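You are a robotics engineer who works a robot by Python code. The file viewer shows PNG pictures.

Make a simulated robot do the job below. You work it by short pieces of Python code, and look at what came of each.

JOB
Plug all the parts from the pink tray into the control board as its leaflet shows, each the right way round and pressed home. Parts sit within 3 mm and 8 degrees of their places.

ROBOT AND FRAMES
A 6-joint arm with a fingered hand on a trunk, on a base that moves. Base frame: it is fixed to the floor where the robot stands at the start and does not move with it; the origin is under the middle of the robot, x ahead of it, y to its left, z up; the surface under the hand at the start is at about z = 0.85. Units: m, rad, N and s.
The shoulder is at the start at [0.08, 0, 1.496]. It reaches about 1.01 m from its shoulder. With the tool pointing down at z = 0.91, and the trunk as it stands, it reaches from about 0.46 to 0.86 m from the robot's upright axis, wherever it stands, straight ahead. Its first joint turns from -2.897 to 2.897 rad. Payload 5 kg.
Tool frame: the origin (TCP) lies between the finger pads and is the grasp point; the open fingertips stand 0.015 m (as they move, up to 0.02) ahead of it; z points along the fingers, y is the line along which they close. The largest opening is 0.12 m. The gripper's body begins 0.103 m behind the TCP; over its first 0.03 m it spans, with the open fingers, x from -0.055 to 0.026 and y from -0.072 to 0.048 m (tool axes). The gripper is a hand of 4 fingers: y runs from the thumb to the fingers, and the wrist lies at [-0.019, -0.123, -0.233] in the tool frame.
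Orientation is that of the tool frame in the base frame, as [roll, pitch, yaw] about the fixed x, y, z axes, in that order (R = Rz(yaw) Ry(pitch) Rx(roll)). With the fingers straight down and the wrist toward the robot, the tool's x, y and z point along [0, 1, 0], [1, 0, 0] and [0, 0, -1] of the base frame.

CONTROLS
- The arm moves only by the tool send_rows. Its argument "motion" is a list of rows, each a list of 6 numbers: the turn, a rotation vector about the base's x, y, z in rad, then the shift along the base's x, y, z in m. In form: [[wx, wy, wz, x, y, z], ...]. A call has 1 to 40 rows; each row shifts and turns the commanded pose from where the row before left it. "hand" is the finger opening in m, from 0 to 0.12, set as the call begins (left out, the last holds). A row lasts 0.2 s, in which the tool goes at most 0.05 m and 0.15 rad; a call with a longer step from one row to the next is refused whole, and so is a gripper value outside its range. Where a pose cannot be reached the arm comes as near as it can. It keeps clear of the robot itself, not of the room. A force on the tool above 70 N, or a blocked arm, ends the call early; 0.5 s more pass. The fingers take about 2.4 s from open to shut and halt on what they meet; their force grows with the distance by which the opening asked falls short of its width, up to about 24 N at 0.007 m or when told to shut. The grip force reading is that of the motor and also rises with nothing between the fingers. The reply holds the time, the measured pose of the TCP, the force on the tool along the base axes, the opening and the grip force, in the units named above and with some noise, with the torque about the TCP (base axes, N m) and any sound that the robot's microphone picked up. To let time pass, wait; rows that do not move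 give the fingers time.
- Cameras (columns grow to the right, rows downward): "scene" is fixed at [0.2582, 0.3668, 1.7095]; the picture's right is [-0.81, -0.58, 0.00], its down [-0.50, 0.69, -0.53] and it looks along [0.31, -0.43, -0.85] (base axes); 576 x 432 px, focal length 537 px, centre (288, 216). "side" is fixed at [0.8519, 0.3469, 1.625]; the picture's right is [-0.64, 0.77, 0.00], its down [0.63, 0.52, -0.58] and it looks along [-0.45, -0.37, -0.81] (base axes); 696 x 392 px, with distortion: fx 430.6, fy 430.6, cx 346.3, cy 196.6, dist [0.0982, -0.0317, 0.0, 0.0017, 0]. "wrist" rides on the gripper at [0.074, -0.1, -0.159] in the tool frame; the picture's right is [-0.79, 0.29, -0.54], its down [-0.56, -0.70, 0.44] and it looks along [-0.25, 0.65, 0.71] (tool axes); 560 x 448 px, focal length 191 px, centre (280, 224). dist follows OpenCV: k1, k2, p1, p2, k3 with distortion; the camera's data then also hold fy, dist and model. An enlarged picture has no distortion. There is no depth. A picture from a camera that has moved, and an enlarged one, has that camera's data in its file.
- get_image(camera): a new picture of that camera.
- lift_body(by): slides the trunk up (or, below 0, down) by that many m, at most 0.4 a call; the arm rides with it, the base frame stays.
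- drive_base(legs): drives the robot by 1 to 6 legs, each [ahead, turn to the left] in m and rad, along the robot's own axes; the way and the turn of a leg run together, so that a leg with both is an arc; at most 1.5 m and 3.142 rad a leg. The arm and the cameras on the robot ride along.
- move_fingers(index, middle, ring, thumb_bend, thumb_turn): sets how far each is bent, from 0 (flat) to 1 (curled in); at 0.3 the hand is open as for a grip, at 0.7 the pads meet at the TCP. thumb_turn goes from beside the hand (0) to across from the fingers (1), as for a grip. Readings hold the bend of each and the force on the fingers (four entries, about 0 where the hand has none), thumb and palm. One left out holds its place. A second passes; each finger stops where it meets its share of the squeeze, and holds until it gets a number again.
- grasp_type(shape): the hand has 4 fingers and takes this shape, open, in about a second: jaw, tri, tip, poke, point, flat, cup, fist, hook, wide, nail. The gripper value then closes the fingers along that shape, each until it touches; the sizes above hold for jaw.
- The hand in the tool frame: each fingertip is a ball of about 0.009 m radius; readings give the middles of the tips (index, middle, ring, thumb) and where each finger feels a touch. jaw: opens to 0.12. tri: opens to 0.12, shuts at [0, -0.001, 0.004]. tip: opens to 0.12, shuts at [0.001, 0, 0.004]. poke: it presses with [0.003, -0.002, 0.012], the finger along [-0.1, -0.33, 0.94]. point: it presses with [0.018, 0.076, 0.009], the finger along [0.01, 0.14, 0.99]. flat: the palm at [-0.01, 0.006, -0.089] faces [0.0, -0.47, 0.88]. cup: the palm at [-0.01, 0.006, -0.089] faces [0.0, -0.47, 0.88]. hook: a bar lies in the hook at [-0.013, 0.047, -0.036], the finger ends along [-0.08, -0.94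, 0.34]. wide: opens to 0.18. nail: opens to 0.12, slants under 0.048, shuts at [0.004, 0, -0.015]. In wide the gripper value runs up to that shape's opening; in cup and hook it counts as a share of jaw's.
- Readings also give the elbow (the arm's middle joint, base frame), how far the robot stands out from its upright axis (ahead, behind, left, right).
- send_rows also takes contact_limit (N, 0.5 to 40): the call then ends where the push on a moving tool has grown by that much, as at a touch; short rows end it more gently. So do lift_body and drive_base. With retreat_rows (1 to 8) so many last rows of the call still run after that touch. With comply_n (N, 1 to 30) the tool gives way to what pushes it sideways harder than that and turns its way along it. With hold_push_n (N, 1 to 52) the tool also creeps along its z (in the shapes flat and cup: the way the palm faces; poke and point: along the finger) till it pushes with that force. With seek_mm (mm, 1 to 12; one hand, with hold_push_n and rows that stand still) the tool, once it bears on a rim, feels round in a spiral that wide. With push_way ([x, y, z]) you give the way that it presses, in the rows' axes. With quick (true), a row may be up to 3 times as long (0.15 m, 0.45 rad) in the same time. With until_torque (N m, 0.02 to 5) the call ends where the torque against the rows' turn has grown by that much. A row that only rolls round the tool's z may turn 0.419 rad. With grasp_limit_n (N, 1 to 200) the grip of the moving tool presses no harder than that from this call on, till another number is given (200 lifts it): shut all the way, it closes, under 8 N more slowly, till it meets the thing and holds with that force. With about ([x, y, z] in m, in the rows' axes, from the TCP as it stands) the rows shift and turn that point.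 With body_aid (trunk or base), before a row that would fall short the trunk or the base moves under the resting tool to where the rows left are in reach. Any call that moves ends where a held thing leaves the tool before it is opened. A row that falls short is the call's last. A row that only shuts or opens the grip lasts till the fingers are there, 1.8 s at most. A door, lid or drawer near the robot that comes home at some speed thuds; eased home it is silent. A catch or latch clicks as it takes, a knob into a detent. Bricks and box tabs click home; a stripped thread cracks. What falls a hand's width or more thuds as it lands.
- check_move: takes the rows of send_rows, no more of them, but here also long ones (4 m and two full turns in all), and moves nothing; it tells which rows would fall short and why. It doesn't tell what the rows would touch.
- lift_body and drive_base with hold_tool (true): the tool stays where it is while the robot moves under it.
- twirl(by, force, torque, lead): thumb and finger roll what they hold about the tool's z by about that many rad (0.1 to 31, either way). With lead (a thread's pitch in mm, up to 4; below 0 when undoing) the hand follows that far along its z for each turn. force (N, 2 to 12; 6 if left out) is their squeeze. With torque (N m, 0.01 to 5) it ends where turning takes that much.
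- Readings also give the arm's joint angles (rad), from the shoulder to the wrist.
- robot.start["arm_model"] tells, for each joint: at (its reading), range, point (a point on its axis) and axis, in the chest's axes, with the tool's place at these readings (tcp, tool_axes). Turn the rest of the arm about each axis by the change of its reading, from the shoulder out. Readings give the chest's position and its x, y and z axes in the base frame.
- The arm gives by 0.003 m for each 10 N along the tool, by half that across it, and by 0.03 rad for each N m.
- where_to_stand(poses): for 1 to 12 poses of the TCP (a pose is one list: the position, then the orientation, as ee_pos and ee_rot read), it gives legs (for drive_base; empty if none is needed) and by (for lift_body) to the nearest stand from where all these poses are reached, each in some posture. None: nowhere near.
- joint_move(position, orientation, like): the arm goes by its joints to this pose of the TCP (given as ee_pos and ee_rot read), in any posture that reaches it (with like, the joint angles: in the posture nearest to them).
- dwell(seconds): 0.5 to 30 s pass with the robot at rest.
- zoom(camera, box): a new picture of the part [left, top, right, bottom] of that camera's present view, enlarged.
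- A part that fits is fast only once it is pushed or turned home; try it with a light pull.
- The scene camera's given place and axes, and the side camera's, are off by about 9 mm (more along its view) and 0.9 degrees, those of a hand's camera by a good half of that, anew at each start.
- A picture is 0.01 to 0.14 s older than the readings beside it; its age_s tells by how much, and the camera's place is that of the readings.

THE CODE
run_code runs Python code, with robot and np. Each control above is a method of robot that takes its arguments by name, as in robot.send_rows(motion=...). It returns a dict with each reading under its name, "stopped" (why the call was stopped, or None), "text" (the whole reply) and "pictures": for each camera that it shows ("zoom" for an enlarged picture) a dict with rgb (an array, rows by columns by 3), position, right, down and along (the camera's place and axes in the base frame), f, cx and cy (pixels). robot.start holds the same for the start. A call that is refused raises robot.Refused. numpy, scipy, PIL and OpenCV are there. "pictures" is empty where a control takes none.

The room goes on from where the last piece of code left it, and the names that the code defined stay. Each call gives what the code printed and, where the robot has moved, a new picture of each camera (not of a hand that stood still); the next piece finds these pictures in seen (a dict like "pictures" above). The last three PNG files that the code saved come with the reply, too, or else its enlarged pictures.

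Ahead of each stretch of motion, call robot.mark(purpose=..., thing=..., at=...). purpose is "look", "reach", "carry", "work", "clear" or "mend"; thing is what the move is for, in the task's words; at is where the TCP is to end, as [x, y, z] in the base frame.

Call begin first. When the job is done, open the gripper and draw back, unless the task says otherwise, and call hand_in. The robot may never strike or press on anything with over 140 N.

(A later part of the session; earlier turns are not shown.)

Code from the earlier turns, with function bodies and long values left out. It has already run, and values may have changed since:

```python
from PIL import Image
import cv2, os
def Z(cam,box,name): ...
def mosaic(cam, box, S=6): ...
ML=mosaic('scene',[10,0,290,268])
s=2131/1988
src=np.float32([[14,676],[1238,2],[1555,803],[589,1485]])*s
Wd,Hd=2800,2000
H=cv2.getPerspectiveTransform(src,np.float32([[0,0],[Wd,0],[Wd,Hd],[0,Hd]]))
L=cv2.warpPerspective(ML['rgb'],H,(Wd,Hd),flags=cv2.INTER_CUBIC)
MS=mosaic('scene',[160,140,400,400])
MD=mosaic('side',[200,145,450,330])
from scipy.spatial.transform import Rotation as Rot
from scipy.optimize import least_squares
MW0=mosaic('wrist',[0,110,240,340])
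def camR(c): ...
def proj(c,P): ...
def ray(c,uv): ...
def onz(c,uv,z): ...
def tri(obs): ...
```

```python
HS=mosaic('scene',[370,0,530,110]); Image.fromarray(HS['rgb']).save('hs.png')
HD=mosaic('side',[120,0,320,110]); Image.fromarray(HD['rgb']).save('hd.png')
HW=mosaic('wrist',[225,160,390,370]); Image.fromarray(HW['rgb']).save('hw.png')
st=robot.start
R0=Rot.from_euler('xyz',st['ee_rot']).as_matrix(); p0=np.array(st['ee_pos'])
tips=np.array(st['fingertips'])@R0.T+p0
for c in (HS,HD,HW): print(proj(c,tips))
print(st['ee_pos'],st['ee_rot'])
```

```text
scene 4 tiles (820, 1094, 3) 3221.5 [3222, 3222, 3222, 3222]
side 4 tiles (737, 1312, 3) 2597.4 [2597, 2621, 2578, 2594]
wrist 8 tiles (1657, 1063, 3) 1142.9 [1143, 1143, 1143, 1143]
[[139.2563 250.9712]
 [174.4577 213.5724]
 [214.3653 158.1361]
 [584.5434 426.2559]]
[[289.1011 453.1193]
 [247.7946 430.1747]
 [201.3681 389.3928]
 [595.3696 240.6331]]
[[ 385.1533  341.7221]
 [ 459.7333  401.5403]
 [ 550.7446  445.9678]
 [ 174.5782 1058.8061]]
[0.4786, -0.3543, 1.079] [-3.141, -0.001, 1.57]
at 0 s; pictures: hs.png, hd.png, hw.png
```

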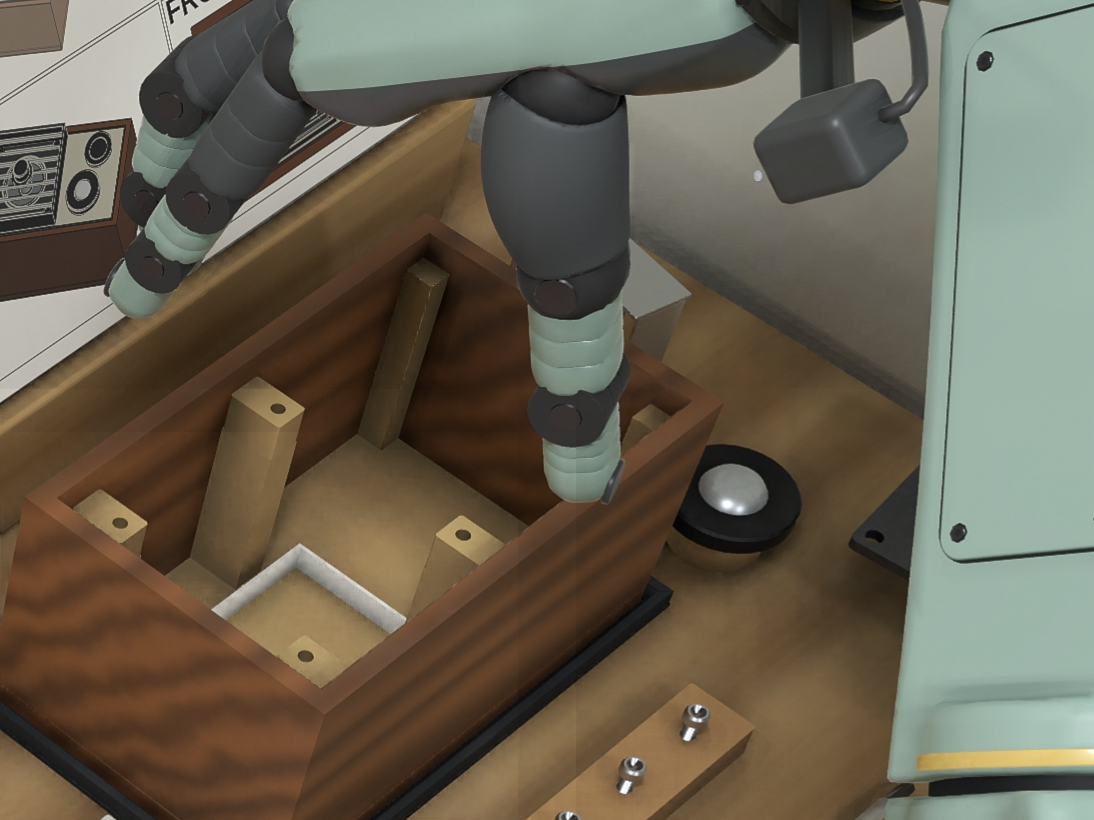

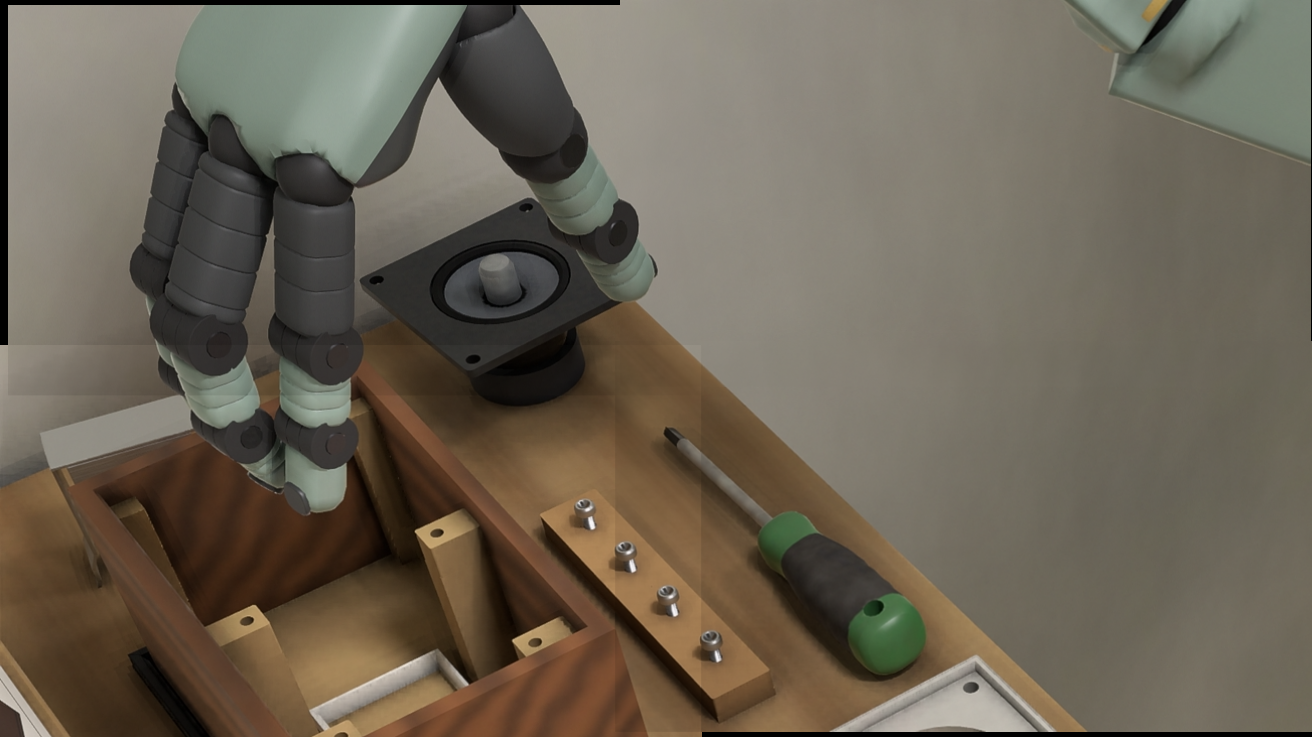

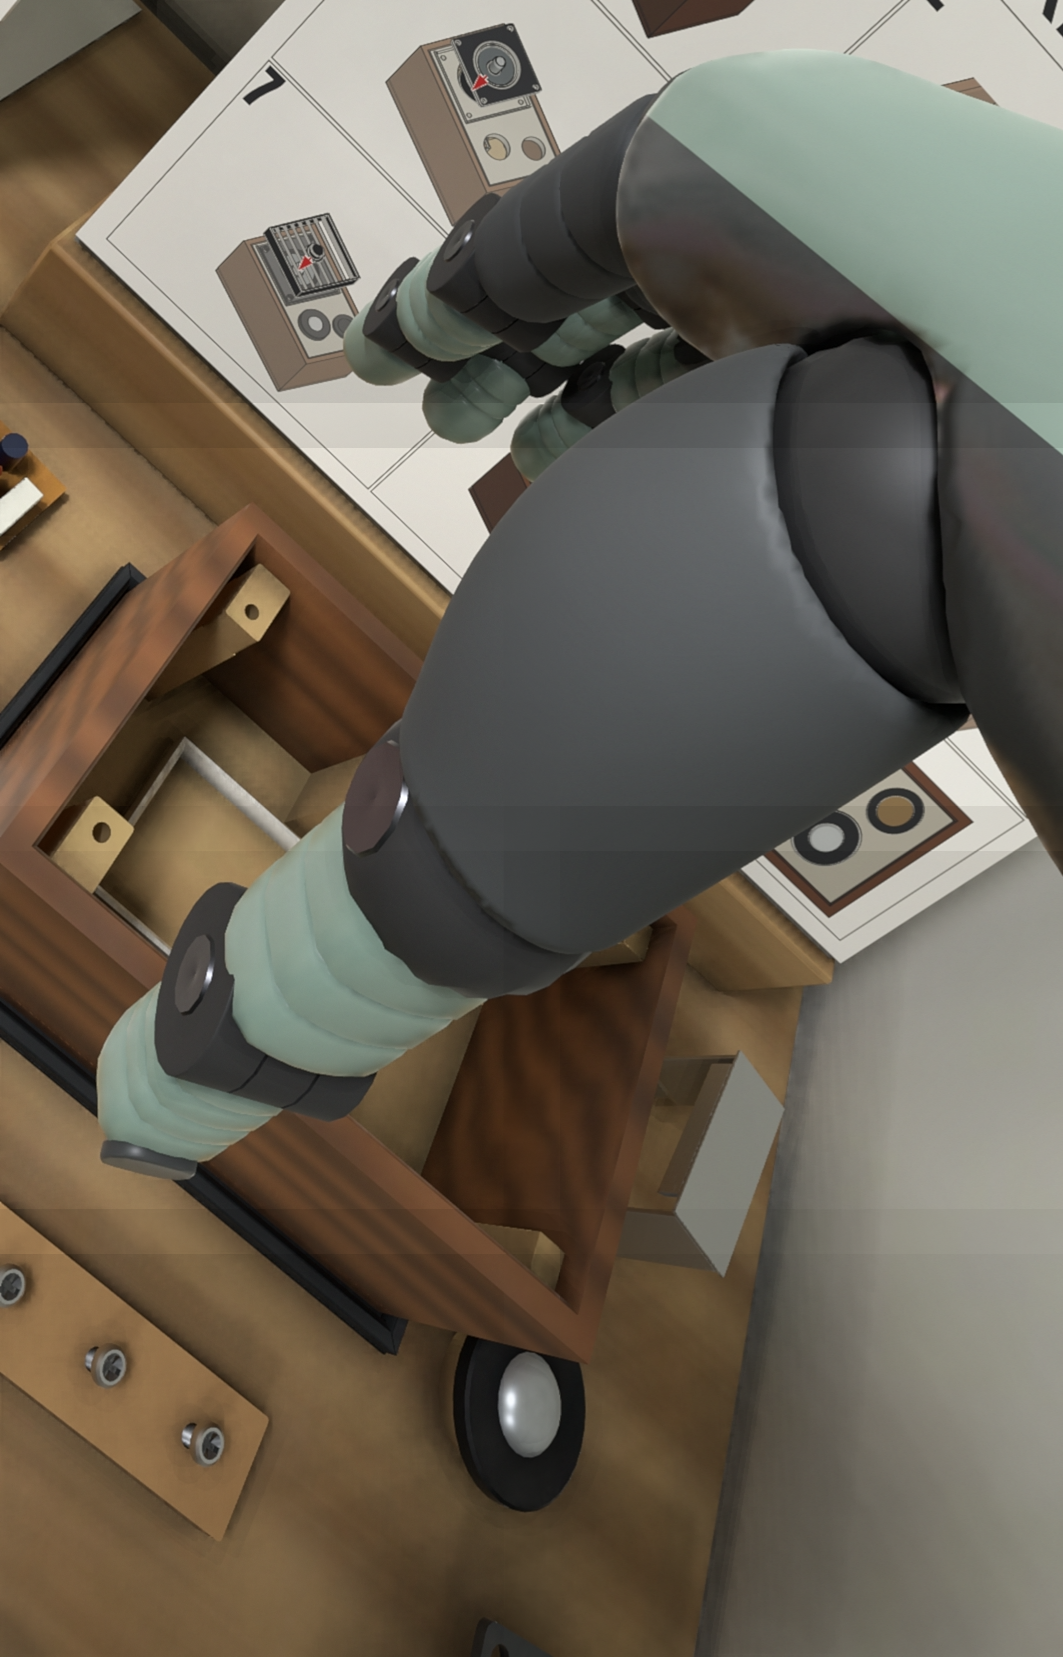

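```python
from scipy import ndimage as ndi
def blob(c,uv,r=25,tol=0.5,dark=False,ch='min'):
    img=c['rgb'].astype(np.float32)
    x,y=int(uv[0]),int(uv[1]); x0=max(x-r,0);y0=max(y-r,0)
    p=img[y0:y+r+1,x0:x+r+1]
    g={'min':p.min(2),'mean':p.mean(2),'r':p[...,0],'b':p[...,2]}[ch]
    if dark: g=255-g
    g=ndi.gaussian_filter(g,0.6)
    cy,cx=y-y0,x-x0
    v=np.median(g[cy-1:cy+2,cx-1:cx+2])
    bg=np.percentile(g,25)
    for it in range(2):
        th=bg+(v-bg)*tol
        lab,n=ndi.label(g>th); m=lab==lab[cy,cx]
        m=ndi.binary_fill_holes(m)
        ring=ndi.binary_dilation(m,iterations=4)&~ndi.binary_dilation(m,iterations=2)
        if ring.sum()>0: bg=np.median(g[ring])
        v=np.median(g[m])
    md=ndi.binary_dilation(m,iterations=1); me=ndi.binary_erosion(m,iterations=1)
    w=np.clip((g-bg)/(v-bg),0,1)*md; w[me]=1
    yy,xx=np.mgrid[:g.shape[0],:g.shape[1]]
    return np.array([x0+0.5+(w*xx).sum()/w.sum(),y0+0.5+(w*yy).sum()/w.sum()]),w.sum()
OBS=[] # (name, cam dict, uv, sigma px)
def tag(c,kind,st=None):
    c['kind']=kind
    if st is not None: c['ee']=(np.array(st['ee_pos']),Rot.from_euler('xyz',st['ee_rot']).as_matrix())
    return c
for c in (MS,ML,HS): tag(c,'scene')
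for c in (MD,HD): tag(c,'side')
for c in (MW0,HW): tag(c,'wrist',robot.start)
def add(name,c,uv,auto=True,sig=None,**k):
    if auto:
        u,a=blob(c,uv,**k); d=np.linalg.norm(u-uv)
        if d>4: print('far',name,c['kind'],u,uv,a)
        OBS.append((name,c,u,sig or 0.5))
    else: OBS.append((name,c,np.array(uv,float),sig or 1.5))
for n,a,b in [('s1',(612,765),(813,607)),('s2',(870,1027),(1062,433)),('s3',(365,1467),(1436,803)),('s4',(113,1164),(1181,1014)),
   ('dR',(524,1257),(1255,686)),('dX',(330,1221),(1228,833)),('dY',(438,1130),(1147,747)),('capX',(246,1202),(1222,889)),('capY',(357,1111),(1139,801))]:
    add(n,MS,a,r=18);add(n,MD,b,r=18)
for n,a,b,w in [('romdot',(836,643),(698,451),(204,390)),('red',(795,133),(152,447),(1062,462)),('pur',(946,329),(397,347),(767,555)),('rel1',(971,349),(449,303),(666,529)),('rel2',(1219,367),(500,137),(599,796))]:
    add(n,MS,a,r=18);add(n,MD,b,r=18);add(n,MW0,w,r=26)
add('cchip',MS,(891,516),dark=True,r=22);add('cchip',MD,(581,400),dark=True,r=22);add('cchip',MW0,(440,467),dark=True,r=32)
add('hole1',MS,(1391,303),dark=True,r=20,sig=1.5);add('hole1',MD,(443,38),dark=True,r=20,sig=1.5);add('hole1',MW0,(755,1033),False,sig=2)
add('hole2',MS,(1587,463),dark=True,r=20,sig=1.5);add('hole2',HD,(970,687),dark=True,r=20,sig=1.5);add('hole2',MW0,(349,1353),False,sig=2)
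add('hole3',MS,(1557,166),dark=True,r=20,sig=1.5);add('hole3',MW0,(1012,1239),False,sig=2)
add('post1',HS,(120,523),dark=True,r=12);add('post1',MW0,(1451,1131),dark=True,r=16);add('post1',HW,(101,831),dark=True,r=16)
add('post2',HS,(278,408),dark=True,r=12);add('post2',HW,(252,611),dark=True,r=14)
add('post3',HS,(462,535),dark=True,r=12);add('post3',HD,(436,533),dark=True,r=12)
add('post4',HS,(306,656),dark=True,r=12);add('post4',HD,(535,642),dark=True,r=12)
add('post2',HD,(248,621),dark=True,r=12)
for n in sorted(set(o[0] for o in OBS)):
    print(n,*tri([(o[1],o[2]) for o in OBS if o[0]==n]))
```

```text
capX [0.537  0.2238 0.8711] [5.5889 5.5889]
capY [0.5291 0.1866 0.8709] [5.3412 5.3412]
cchip [ 0.5242 -0.0608  0.8569] [4.4286 4.3007 2.3439]
dR [0.4689 0.1909 0.8648] [5.3564 5.3564]
dX [0.5175 0.2137 0.8643] [5.5218 5.5218]
dY [0.5097 0.1765 0.8641] [5.2796 5.2796]
hole1 [ 0.437  -0.2177  0.8616] [2.9466 4.2099 2.6437]
hole2 [ 0.3621 -0.2131  0.894 ] [26.2403 29.6125  4.7317]
hole3 [ 0.4215 -0.3009  0.8608] [1.5403 1.5403]
post1 [ 0.5012 -0.3776  0.9335] [45.7847 22.8849 22.8998]
post2 [ 0.538  -0.4029  0.9727] [25.4846 22.2653 21.2825]
post3 [ 0.4559 -0.4524  0.9264] [2.3413 2.3413]
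post4 [ 0.4726 -0.3728  0.9268] [2.523 2.523]
pur [ 0.5498 -0.1287  0.8571] [4.212  4.3933 3.3354]
red [ 0.6353 -0.1647  0.8578] [4.5121 4.677  4.5821]
rel1 [ 0.5325 -0.1155  0.8767] [4.112  4.227  3.0177]
rel2 [ 0.4658 -0.1561  0.875 ] [3.4484 4.0275 2.4469]
romdot [ 0.5127 -0.0151  0.8558] [4.6786 4.3781 1.7996]
s1 [0.5382 0.0597 0.8633] [4.6456 4.6456]
s2 [0.4309 0.0831 0.8653] [4.6702 4.6702]
s3 [0.468  0.259  0.8664] [5.742 5.742]
s4 [0.5754 0.2361 0.8645] [5.7651 5.7651]
at 0 s; pictures: none, as the robot has not moved
```

```python
N=[]
for n,c,u,s in OBS:
    if n=='hole2' and c is HD: n='hole4'
    elif n=='post1' and c['kind']=='wrist': n='post4'
    elif n=='post2' and c['kind']=='wrist': n='post1'
    N.append((n,c,u,s))
OBS=N
add('hole4',MW0,(684,1594),False,sig=2)
# fingertips (known 3D) : (cam, uv, world point, sigma px)
FIX=[(HS,(137,290),tips[0],4),(HS,(581,466),tips[3],4),(HD,(315,482),tips[0],4),(HD,(624,270),tips[3],4),(HW,(383,345),tips[0],4),(HW,(463,403),tips[1],3)]
PCB=['s1','s2','s3','s4']; DOTS=['dR','dX','dY']
def corr(c,X):
    i={'scene':0,'side':6,'wrist':12}[c['kind']]
    w=X[i:i+3];t=X[i+3:i+6]
    Rc=camR(c); U,_,Vt=np.linalg.svd(Rc); Rc=U@Vt
    Rn=Rot.from_rotvec(w).as_matrix()@Rc   # error in camera's own axes
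    d=dict(c); d['position']=np.array(c['position'])+Rc.T@t
    if 'dpose' in c:
        dp=c['dpose']; Q=Rot.from_rotvec(dp[:3]).as_matrix(); e=c['ee'][0]
        d['position']=e+Q@(d['position']-e)+dp[3:]; Rn=Rn@Q.T
    d['right'],d['down'],d['along']=Rn
    return d
XC=np.zeros(18); LM={}
def bundle(verbose=True):
    global XC,LM
    cnt={}
    for o in OBS: cnt[o[0]]=cnt.get(o[0],0)+1
    names=sorted(n for n in cnt if cnt[n]>1)
    obs=[o for o in OBS if o[0] in names]
    P0=np.array([tri([(corr(o[1],XC),o[2]) for o in obs if o[0]==n])[0] for n in names])
    idx={n:i for i,n in enumerate(names)}
    cams={}
    for o in obs: cams[id(o[1])]=o[1]
    for f in FIX: cams[id(f[0])]=f[0]
    poses={}
    for c in cams.values():
        if c['kind']=='wrist': poses.setdefault(tuple(np.round(c['ee'][0],3)),[]).append(c)
    pk=list(poses)
    prior=np.array([0.009]*3+[0.005,0.005,0.009]+[0.009]*3+[0.005,0.005,0.009]+[0.005]*3+[0.003,0.003,0.005])
    pp=np.array([0.0007]*3+[0.0002]*3)
    nP=len(names)*3
    def res(x,detail=False):
        X=x[:18];P=x[18:18+nP].reshape(-1,3);D=x[18+nP:].reshape(-1,6)
        for k,dp in zip(pk,D):
            for c in poses[k]: c['dpose']=dp.copy()
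        cc={k:corr(c,X) for k,c in cams.items()}
        r=[(proj(cc[id(c)],P[idx[n]])-u)/s for n,c,u,s in obs]
        r2=[(proj(cc[id(c)],p)-np.array(u))/s for c,u,p,s in FIX]
        if detail: return r,r2
        ex=[]
        for grp in (PCB,DOTS,['capX','capY'],['red','pur'],['rel1','rel2'],['post1','post2','post3','post4'],['hole1','hole2','hole3','hole4']):
            zs=np.array([P[idx[n],2] for n in grp if n in idx]); ex+=list((zs-zs.mean())/(0.0001 if grp[0][0] in 'sdcr' else 0.0005))
        return np.concatenate([np.ravel(r),np.ravel(r2),X/prior,ex,np.ravel(D/pp)])
    x0=np.r_[XC,P0.ravel(),np.zeros(6*len(pk))]
    sol=least_squares(res,x0,x_scale=1e-3,loss='soft_l1',f_scale=2)
    res(sol.x)
    XC=sol.x[:18];LM={n:sol.x[18+3*i:21+3*i] for n,i in idx.items()}
    cov=np.linalg.inv(sol.jac.T@sol.jac); sd=np.sqrt(np.diag(cov))
    r,r2=res(sol.x,True)
    print('XC',XC.reshape(3,6)*1000,'\nsd',sd[:18].reshape(3,6)*1000,'cost',sol.cost)
    print('dposes',sol.x[18+nP:].reshape(-1,6)*1000)
    if verbose:
        for n,i in idx.items():
            print(n,LM[n],sd[18+3*i:21+3*i]*1000,[ (o[1]['kind'][:2],np.round(q*o[3],1).tolist()) for o,q in zip(obs,r) if o[0]==n])
    print('fix',np.round(r2,1).tolist())
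bundle()
```

```text
XC [[-1.5689  2.9552  6.4233  2.3555 -4.756  -9.0517]
 [-7.2273  6.3326  1.5687 -2.9907 -4.2182  3.0834]
 [ 4.9994 -2.1524  1.6811 -0.4162 -1.5952  1.5421]] 
sd [[2.0838 2.7266 2.8502 3.1114 2.3974 4.8663]
 [1.8845 2.8911 2.7495 3.1518 2.2527 4.5972]
 [2.7094 2.7166 2.6626 0.8404 0.8434 1.3011]] cost 6.3618125191393
dposes [[-0.0843  0.066  -0.0535  0.0059  0.0047  0.0003]]
capX [0.5367 0.2175 0.8797] [1.8517 2.9509 1.7138] [('sc', [-0.0, 0.0]), ('si', [-0.0, -0.0])]
capY [0.5291 0.1804 0.8797] [1.7426 2.7569 1.7118] [('sc', [0.0, -0.0]), ('si', [0.0, 0.0])]
cchip [ 0.5243 -0.0672  0.8647] [1.1052 1.5399 1.6848] [('sc', [0.1, 0.0]), ('si', [-0.0, 0.0]), ('wr', [-0.0, -0.0])]
dR [0.4689 0.184  0.8727] [1.7463 2.7779 1.7399] [('sc', [-0.1, -0.0]), ('si', [0.1, -0.1])]
dX [0.5173 0.2072 0.8727] [1.8134 2.8981 1.7401] [('sc', [0.0, -0.0]), ('si', [0.0, 0.0])]
dY [0.5097 0.1701 0.8727] [1.7064 2.7053 1.7384] [('sc', [0.1, 0.0]), ('si', [-0.0, 0.1])]
hole1 [ 0.4384 -0.2217  0.8736] [0.8482 1.003  1.6678] [('sc', [0.0, -0.1]), ('si', [0.1, 0.0]), ('wr', [-0.0, -0.0])]
hole2 [ 0.3594 -0.2055  0.8736] [1.0591 1.123  1.675 ] [('sc', [-0.4, -0.3]), ('wr', [-0.2, 0.4])]
hole3 [ 0.4222 -0.3009  0.8737] [0.821  0.9532 1.7019] [('sc', [-0.2, 0.1]), ('wr', [0.1, 0.3])]
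hole4 [ 0.3434 -0.2846  0.8736] [1.0597 1.0354 1.7086] [('si', [-0.4, 0.2]), ('wr', [-0.2, 0.1])]
post1 [ 0.5551 -0.3921  0.9394] [0.8149 0.8632 1.3644] [('sc', [0.1, 0.1]), ('wr', [0.1, -0.1])]
post2 [ 0.539  -0.4714  0.9394] [0.8384 1.1797 1.3525] [('sc', [-0.0, 0.1]), ('si', [-0.0, -0.0])]
post3 [ 0.4598 -0.4552  0.9394] [0.738  1.155  1.3542] [('sc', [0.0, -0.1]), ('si', [0.1, 0.1])]
post4 [ 0.476  -0.376   0.9393] [0.6433 0.8168 1.3212] [('wr', [-0.0, 0.0]), ('wr', [0.0, -0.0]), ('sc', [-0.0, 0.0]), ('si', [-0.0, -0.1])]
pur [ 0.5498 -0.1342  0.8658] [0.9997 1.246  1.6576] [('sc', [-0.1, 0.0]), ('si', [-0.0, -0.1]), ('wr', [-0.0, 0.0])]
red [ 0.6349 -0.1694  0.8658] [1.2027 1.1657 1.6607] [('sc', [0.1, -0.1]), ('si', [-0.0, 0.1]), ('wr', [-0.1, 0.1])]
rel1 [ 0.5326 -0.1212  0.8851] [0.9866 1.283  1.5533] [('sc', [-0.1, 0.1]), ('si', [0.0, -0.1]), ('wr', [0.1, 0.0])]
rel2 [ 0.4666 -0.1613  0.8851] [0.8707 1.1229 1.549 ] [('sc', [0.1, -0.0]), ('si', [-0.0, 0.0]), ('wr', [-0.0, -0.1])]
romdot [ 0.5128 -0.0219  0.863 ] [1.2045 1.7545 1.7174] [('sc', [0.0, 0.0]), ('si', [0.1, -0.0]), ('wr', [0.1, -0.0])]
s1 [0.539  0.0543 0.8736] [1.4159 2.1276 1.7138] [('sc', [-0.0, 0.0]), ('si', [-0.0, -0.0])]
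s2 [0.4315 0.0762 0.8736] [1.4794 2.2418 1.7167] [('sc', [0.1, -0.1]), ('si', [0.1, 0.1])]
s3 [0.4674 0.252  0.8736] [1.9393 3.1319 1.7245] [('sc', [0.0, -0.0]), ('si', [0.0, 0.0])]
s4 [0.5749 0.23   0.8736] [1.9317 3.0265 1.7214] [('sc', [-0.1, 0.1]), ('si', [-0.1, -0.1])]
fix [[1.0, -0.9], [-0.1, -0.6], [0.4, 0.4], [-0.4, 0.3], [0.5, -0.4], [-1.0, 0.2]]
at 0 s; pictures: none, as the robot has not moved
```

```python
def C(c): return corr(c,XC)
def ortho(c,center,ang,z,w,h,ppm=10):
    # image x = direction ang, image up = ang+90deg ; w,h in mm
    ex=np.array([np.cos(ang),np.sin(ang),0]);ey=np.array([-np.sin(ang),np.cos(ang),0])
    W,H=int(w*ppm),int(h*ppm)
    xs=((np.arange(W)+.5)/ppm-w/2)/1000;ys=(h/2-(np.arange(H)+.5)/ppm)/1000
    X,Y=np.meshgrid(xs,ys)
    P=np.array([center[0],center[1],z])+X[...,None]*ex+Y[...,None]*ey
    uv=proj(C(c),P.reshape(-1,3)).reshape(H,W,2).astype(np.float32)-.5
    return cv2.remap(c['rgb'],uv[...,0],uv[...,1],cv2.INTER_CUBIC)
def grid(im,w,h,ppm,step=5,lab=10):
    im=im.copy();ov=im.copy()
    for v in np.arange(-200,201,step):
        x=int(round((v+w/2)*ppm));y=int(round((h/2-v)*ppm))
        col=(255,0,0) if v==0 else (255,255,0)
        if 0<=x<im.shape[1]:
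            cv2.line(ov,(x,0),(x,im.shape[0]),col,1)
            if v%lab==0: cv2.putText(im,str(v),(x+2,12),0,0.4,(0,0,255),1)
        if 0<=y<im.shape[0]:
            cv2.line(ov,(0,y),(im.shape[1],y),col,1)
            if v%lab==0: cv2.putText(im,str(v),(1,y-2),0,0.4,(0,0,255),1)
    return cv2.addWeighted(im,0.65,ov,0.35,0)
def bframe():
    global BC,BA,BU,BV,BZ
    BC=np.mean([LM[n] for n in PCB],0)
    d=(LM['s1']+LM['s2']-LM['s3']-LM['s4']); BA=np.arctan2(d[1],d[0])
    BU=np.array([np.cos(BA),np.sin(BA),0]);BV=np.array([-np.sin(BA),np.cos(BA),0]); BZ=np.mean([LM[n][2] for n in DOTS])
    BC[2]=BZ
bframe(); print(BC,np.degrees(BA))
def tob(P): d=np.array(P)-BC; return np.array([d@BU,d@BV,d[2]])*1000
def fromb(u,v,w=0): return BC+(u*BU+v*BV+np.array([0,0,w]))/1000
for n in PCB+DOTS+['capX','capY']: print(n,tob(LM[n]))
a=grid(ortho(MS,BC,BA,BZ+0.008,200,130),200,130,10); b=grid(ortho(MD,BC,BA,BZ+0.008,200,130),200,130,10)
Image.fromarray(a).save('oa.png');Image.fromarray(b).save('ob.png')
```

```text
[0.5032 0.1531 0.8727] -101.54461584357017
s1 [89.6938 54.8292  0.8971]
s2 [ 89.6951 -54.8292   0.8993]
s3 [-89.6874 -54.8208   0.8968]
s4 [-89.7015  54.8208   0.8974]
dR [-23.445  -39.8179  -0.0098]
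dX [-55.7919   2.9873   0.0023]
dY [-17.9102   2.9683   0.0075]
capX [-69.7753  19.9207   6.9755]
capY [-31.9017  19.9139   6.978 ]
at 0 s; pictures: oa.png, ob.png
```

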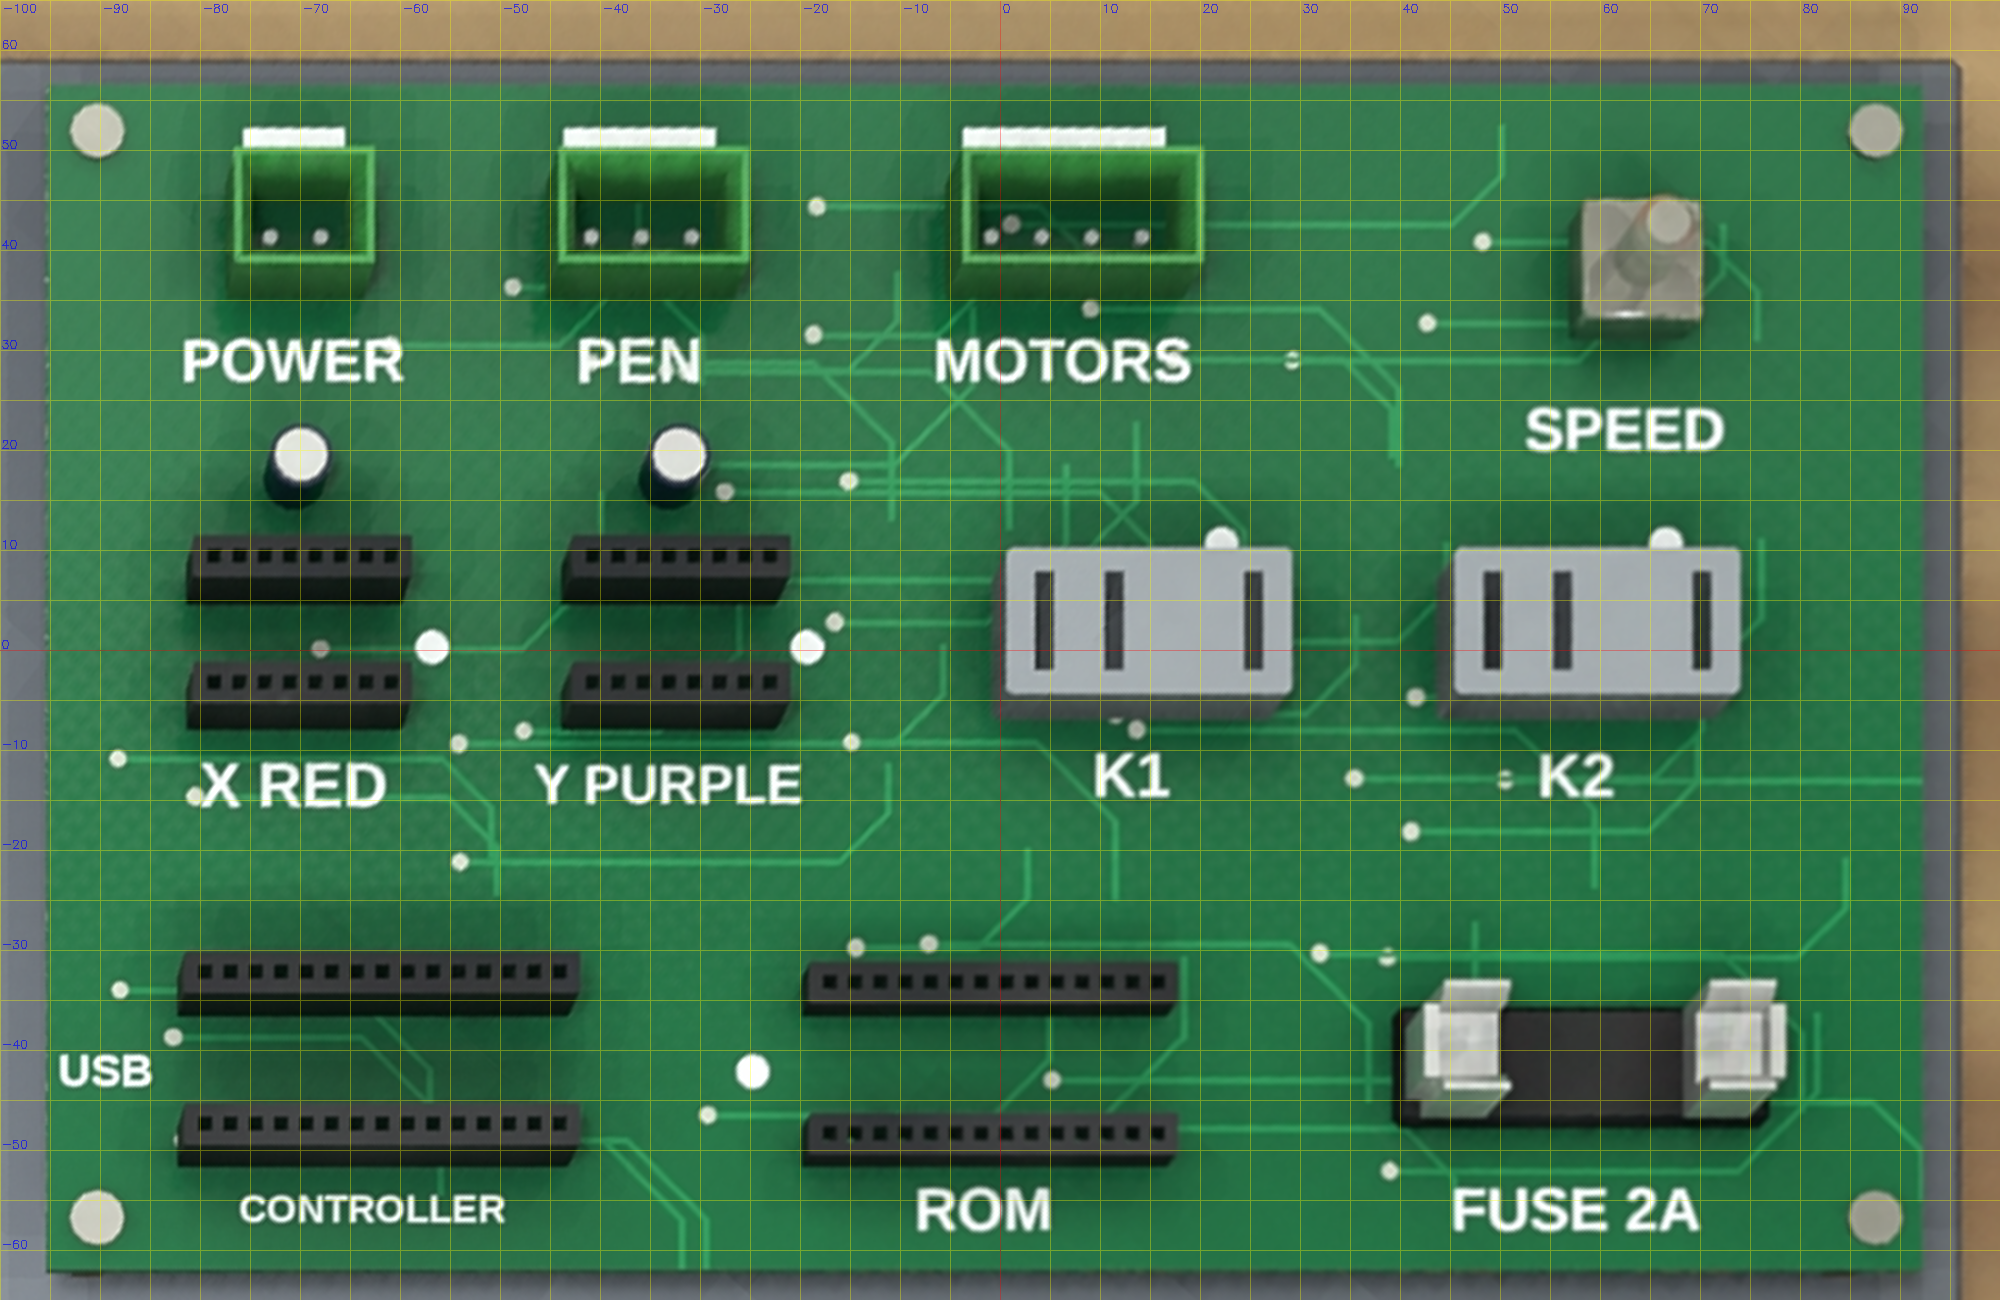

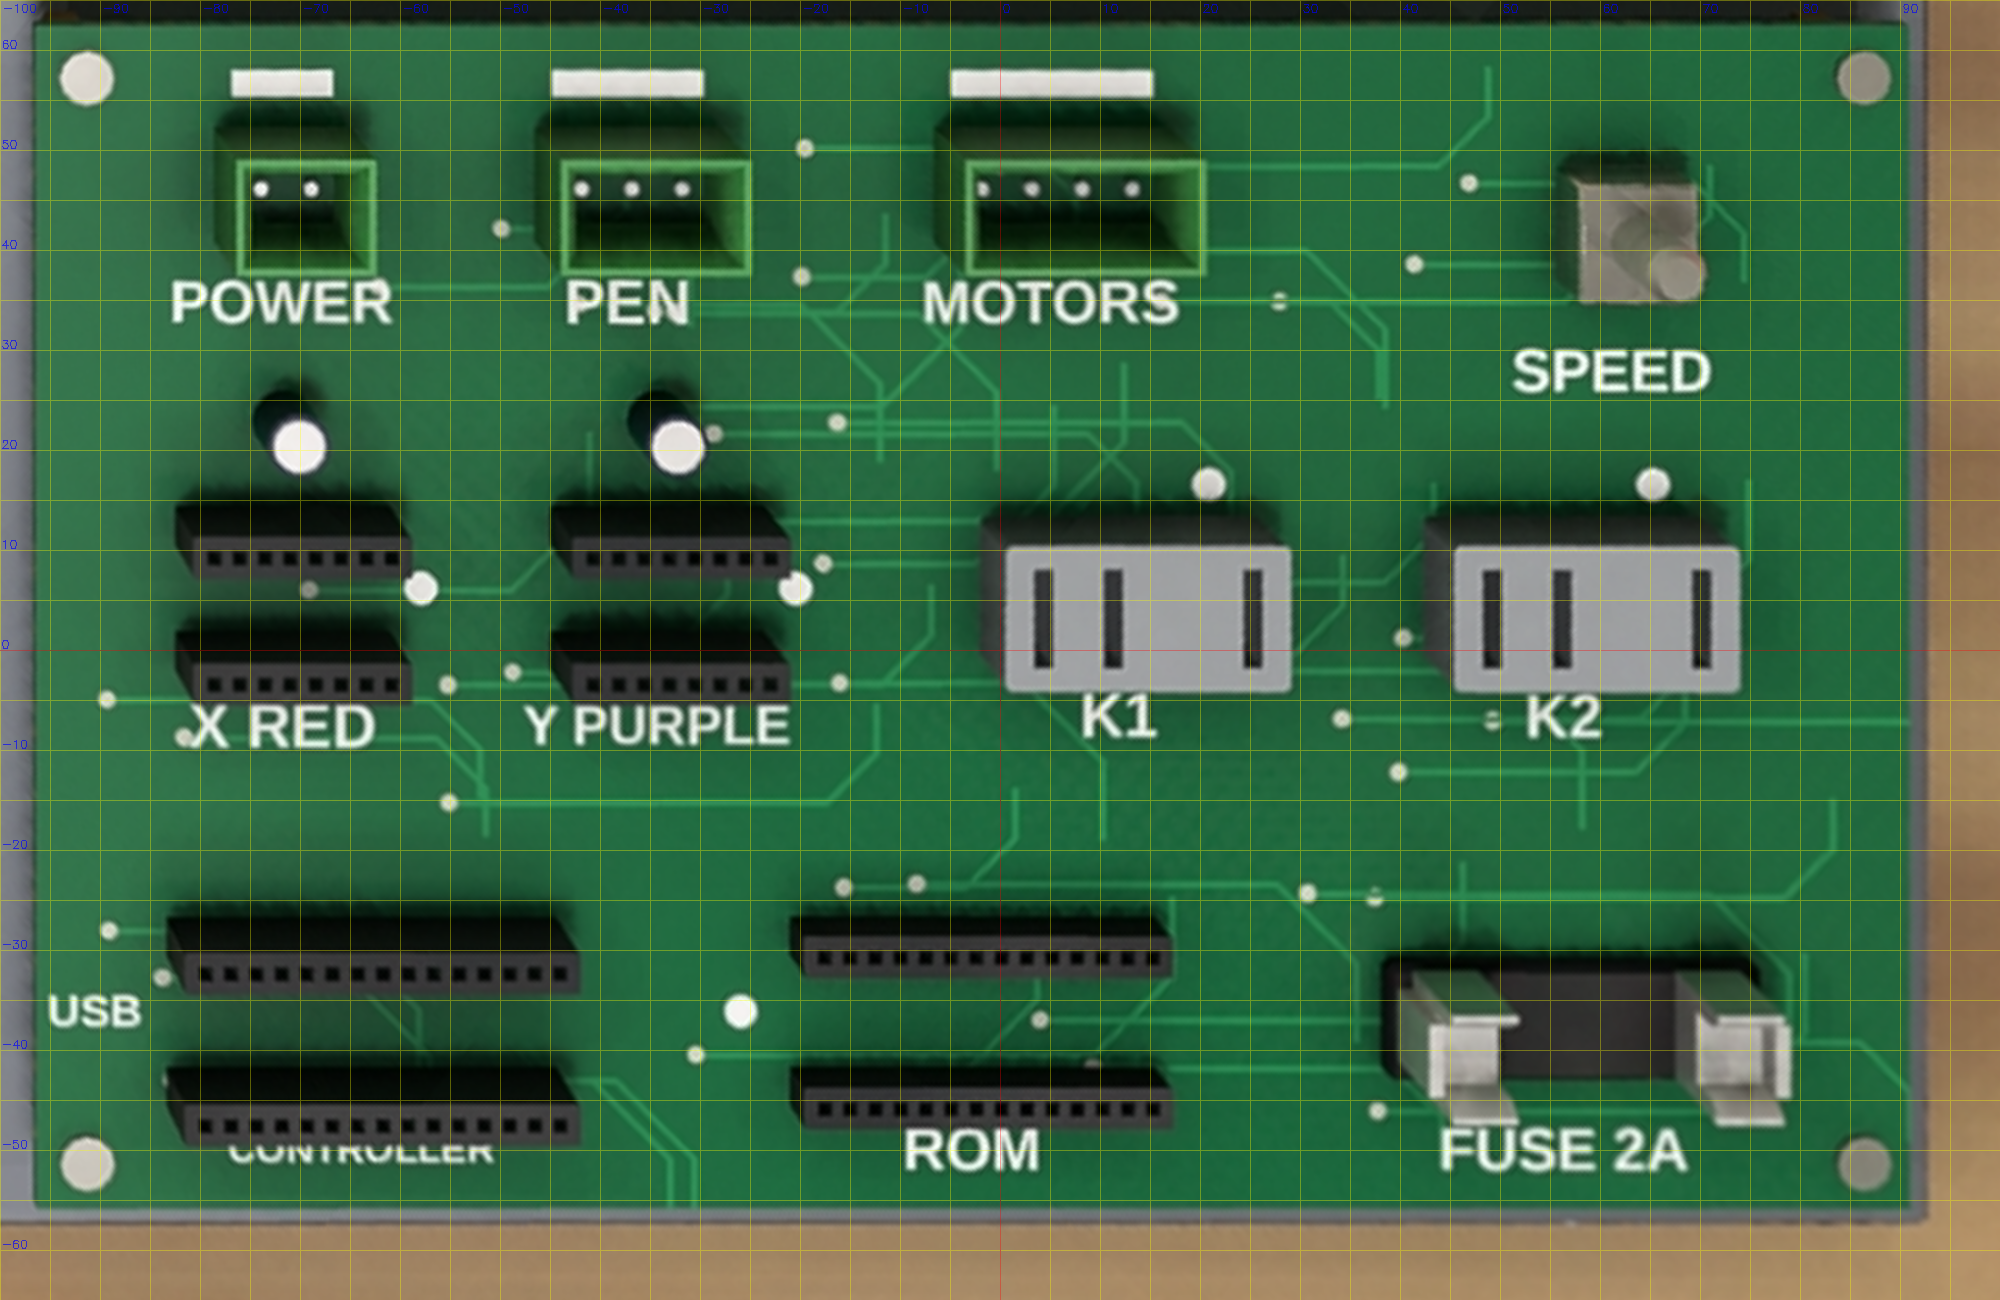

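```python
def crop(c,uv,r=90,k=4):
    x,y=int(uv[0]),int(uv[1])
    im=cv2.getRectSubPix(c['rgb'],(2*r,2*r),(x-0.5,y-0.5))
    return cv2.resize(im,None,fx=k,fy=k,interpolation=cv2.INTER_CUBIC)
rough={'ctl':((890,520),(581,403)),'rom':((796,672),(718,483)),'fuse':((1314,595),(690,130)),'cover':((555,360),(380,655)),'red':((796,120),(137,450)),'pur':((928,322),(385,362)),
'rel1':((994,365),(473,290)),'rel2':((1195,352),(485,158)),'knob':((1016,702),(778,319)),'p4':((746,248),(290,482)),'p3':((634,550),(603,582)),'p2':((1148,802),(878,238))}
RP={}
for n,(a,b) in rough.items():
    RP[n]=tri([(C(MS),a),(C(MD),b)])[0]; print(n,RP[n])
def views(P,cams,r=80,k=4):
    return np.hstack([crop(c,proj(C(c),P),r,k) for c in cams])
Image.fromarray(np.vstack([views(RP[n],[MS,MD,MW0],r=100,k=3) for n in ['ctl','rom','fuse']])).save('v1.png')
Image.fromarray(np.vstack([views(RP[n],[MS,MD,MW0],r=60,k=5) for n in ['red','pur','p4']])).save('v2.png')
Image.fromarray(np.vstack([views(RP[n],[MS,MD,MW0],r=100,k=3) for n in ['cover','rel1','p3']])).save('v3.png')
```

```text
ctl [ 0.5245 -0.0671  0.8634]
rom [ 0.5176 -0.008   0.8612]
fuse [ 0.4052 -0.1224  0.8624]
cover [ 0.642  -0.0483  0.8685]
red [ 0.6387 -0.1747  0.8639]
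pur [ 0.5568 -0.1341  0.864 ]
rel1 [ 0.5233 -0.1194  0.886 ]
rel2 [ 0.476 -0.161  0.884]
knob [ 0.456  -0.0336  0.8712]
p4 [ 0.6167 -0.1168  0.8744]
p3 [ 0.5772 -0.006   0.8753]
p2 [ 0.4063 -0.0278  0.8741]
at 0 s; pictures: v1.png, v2.png, v3.png
```

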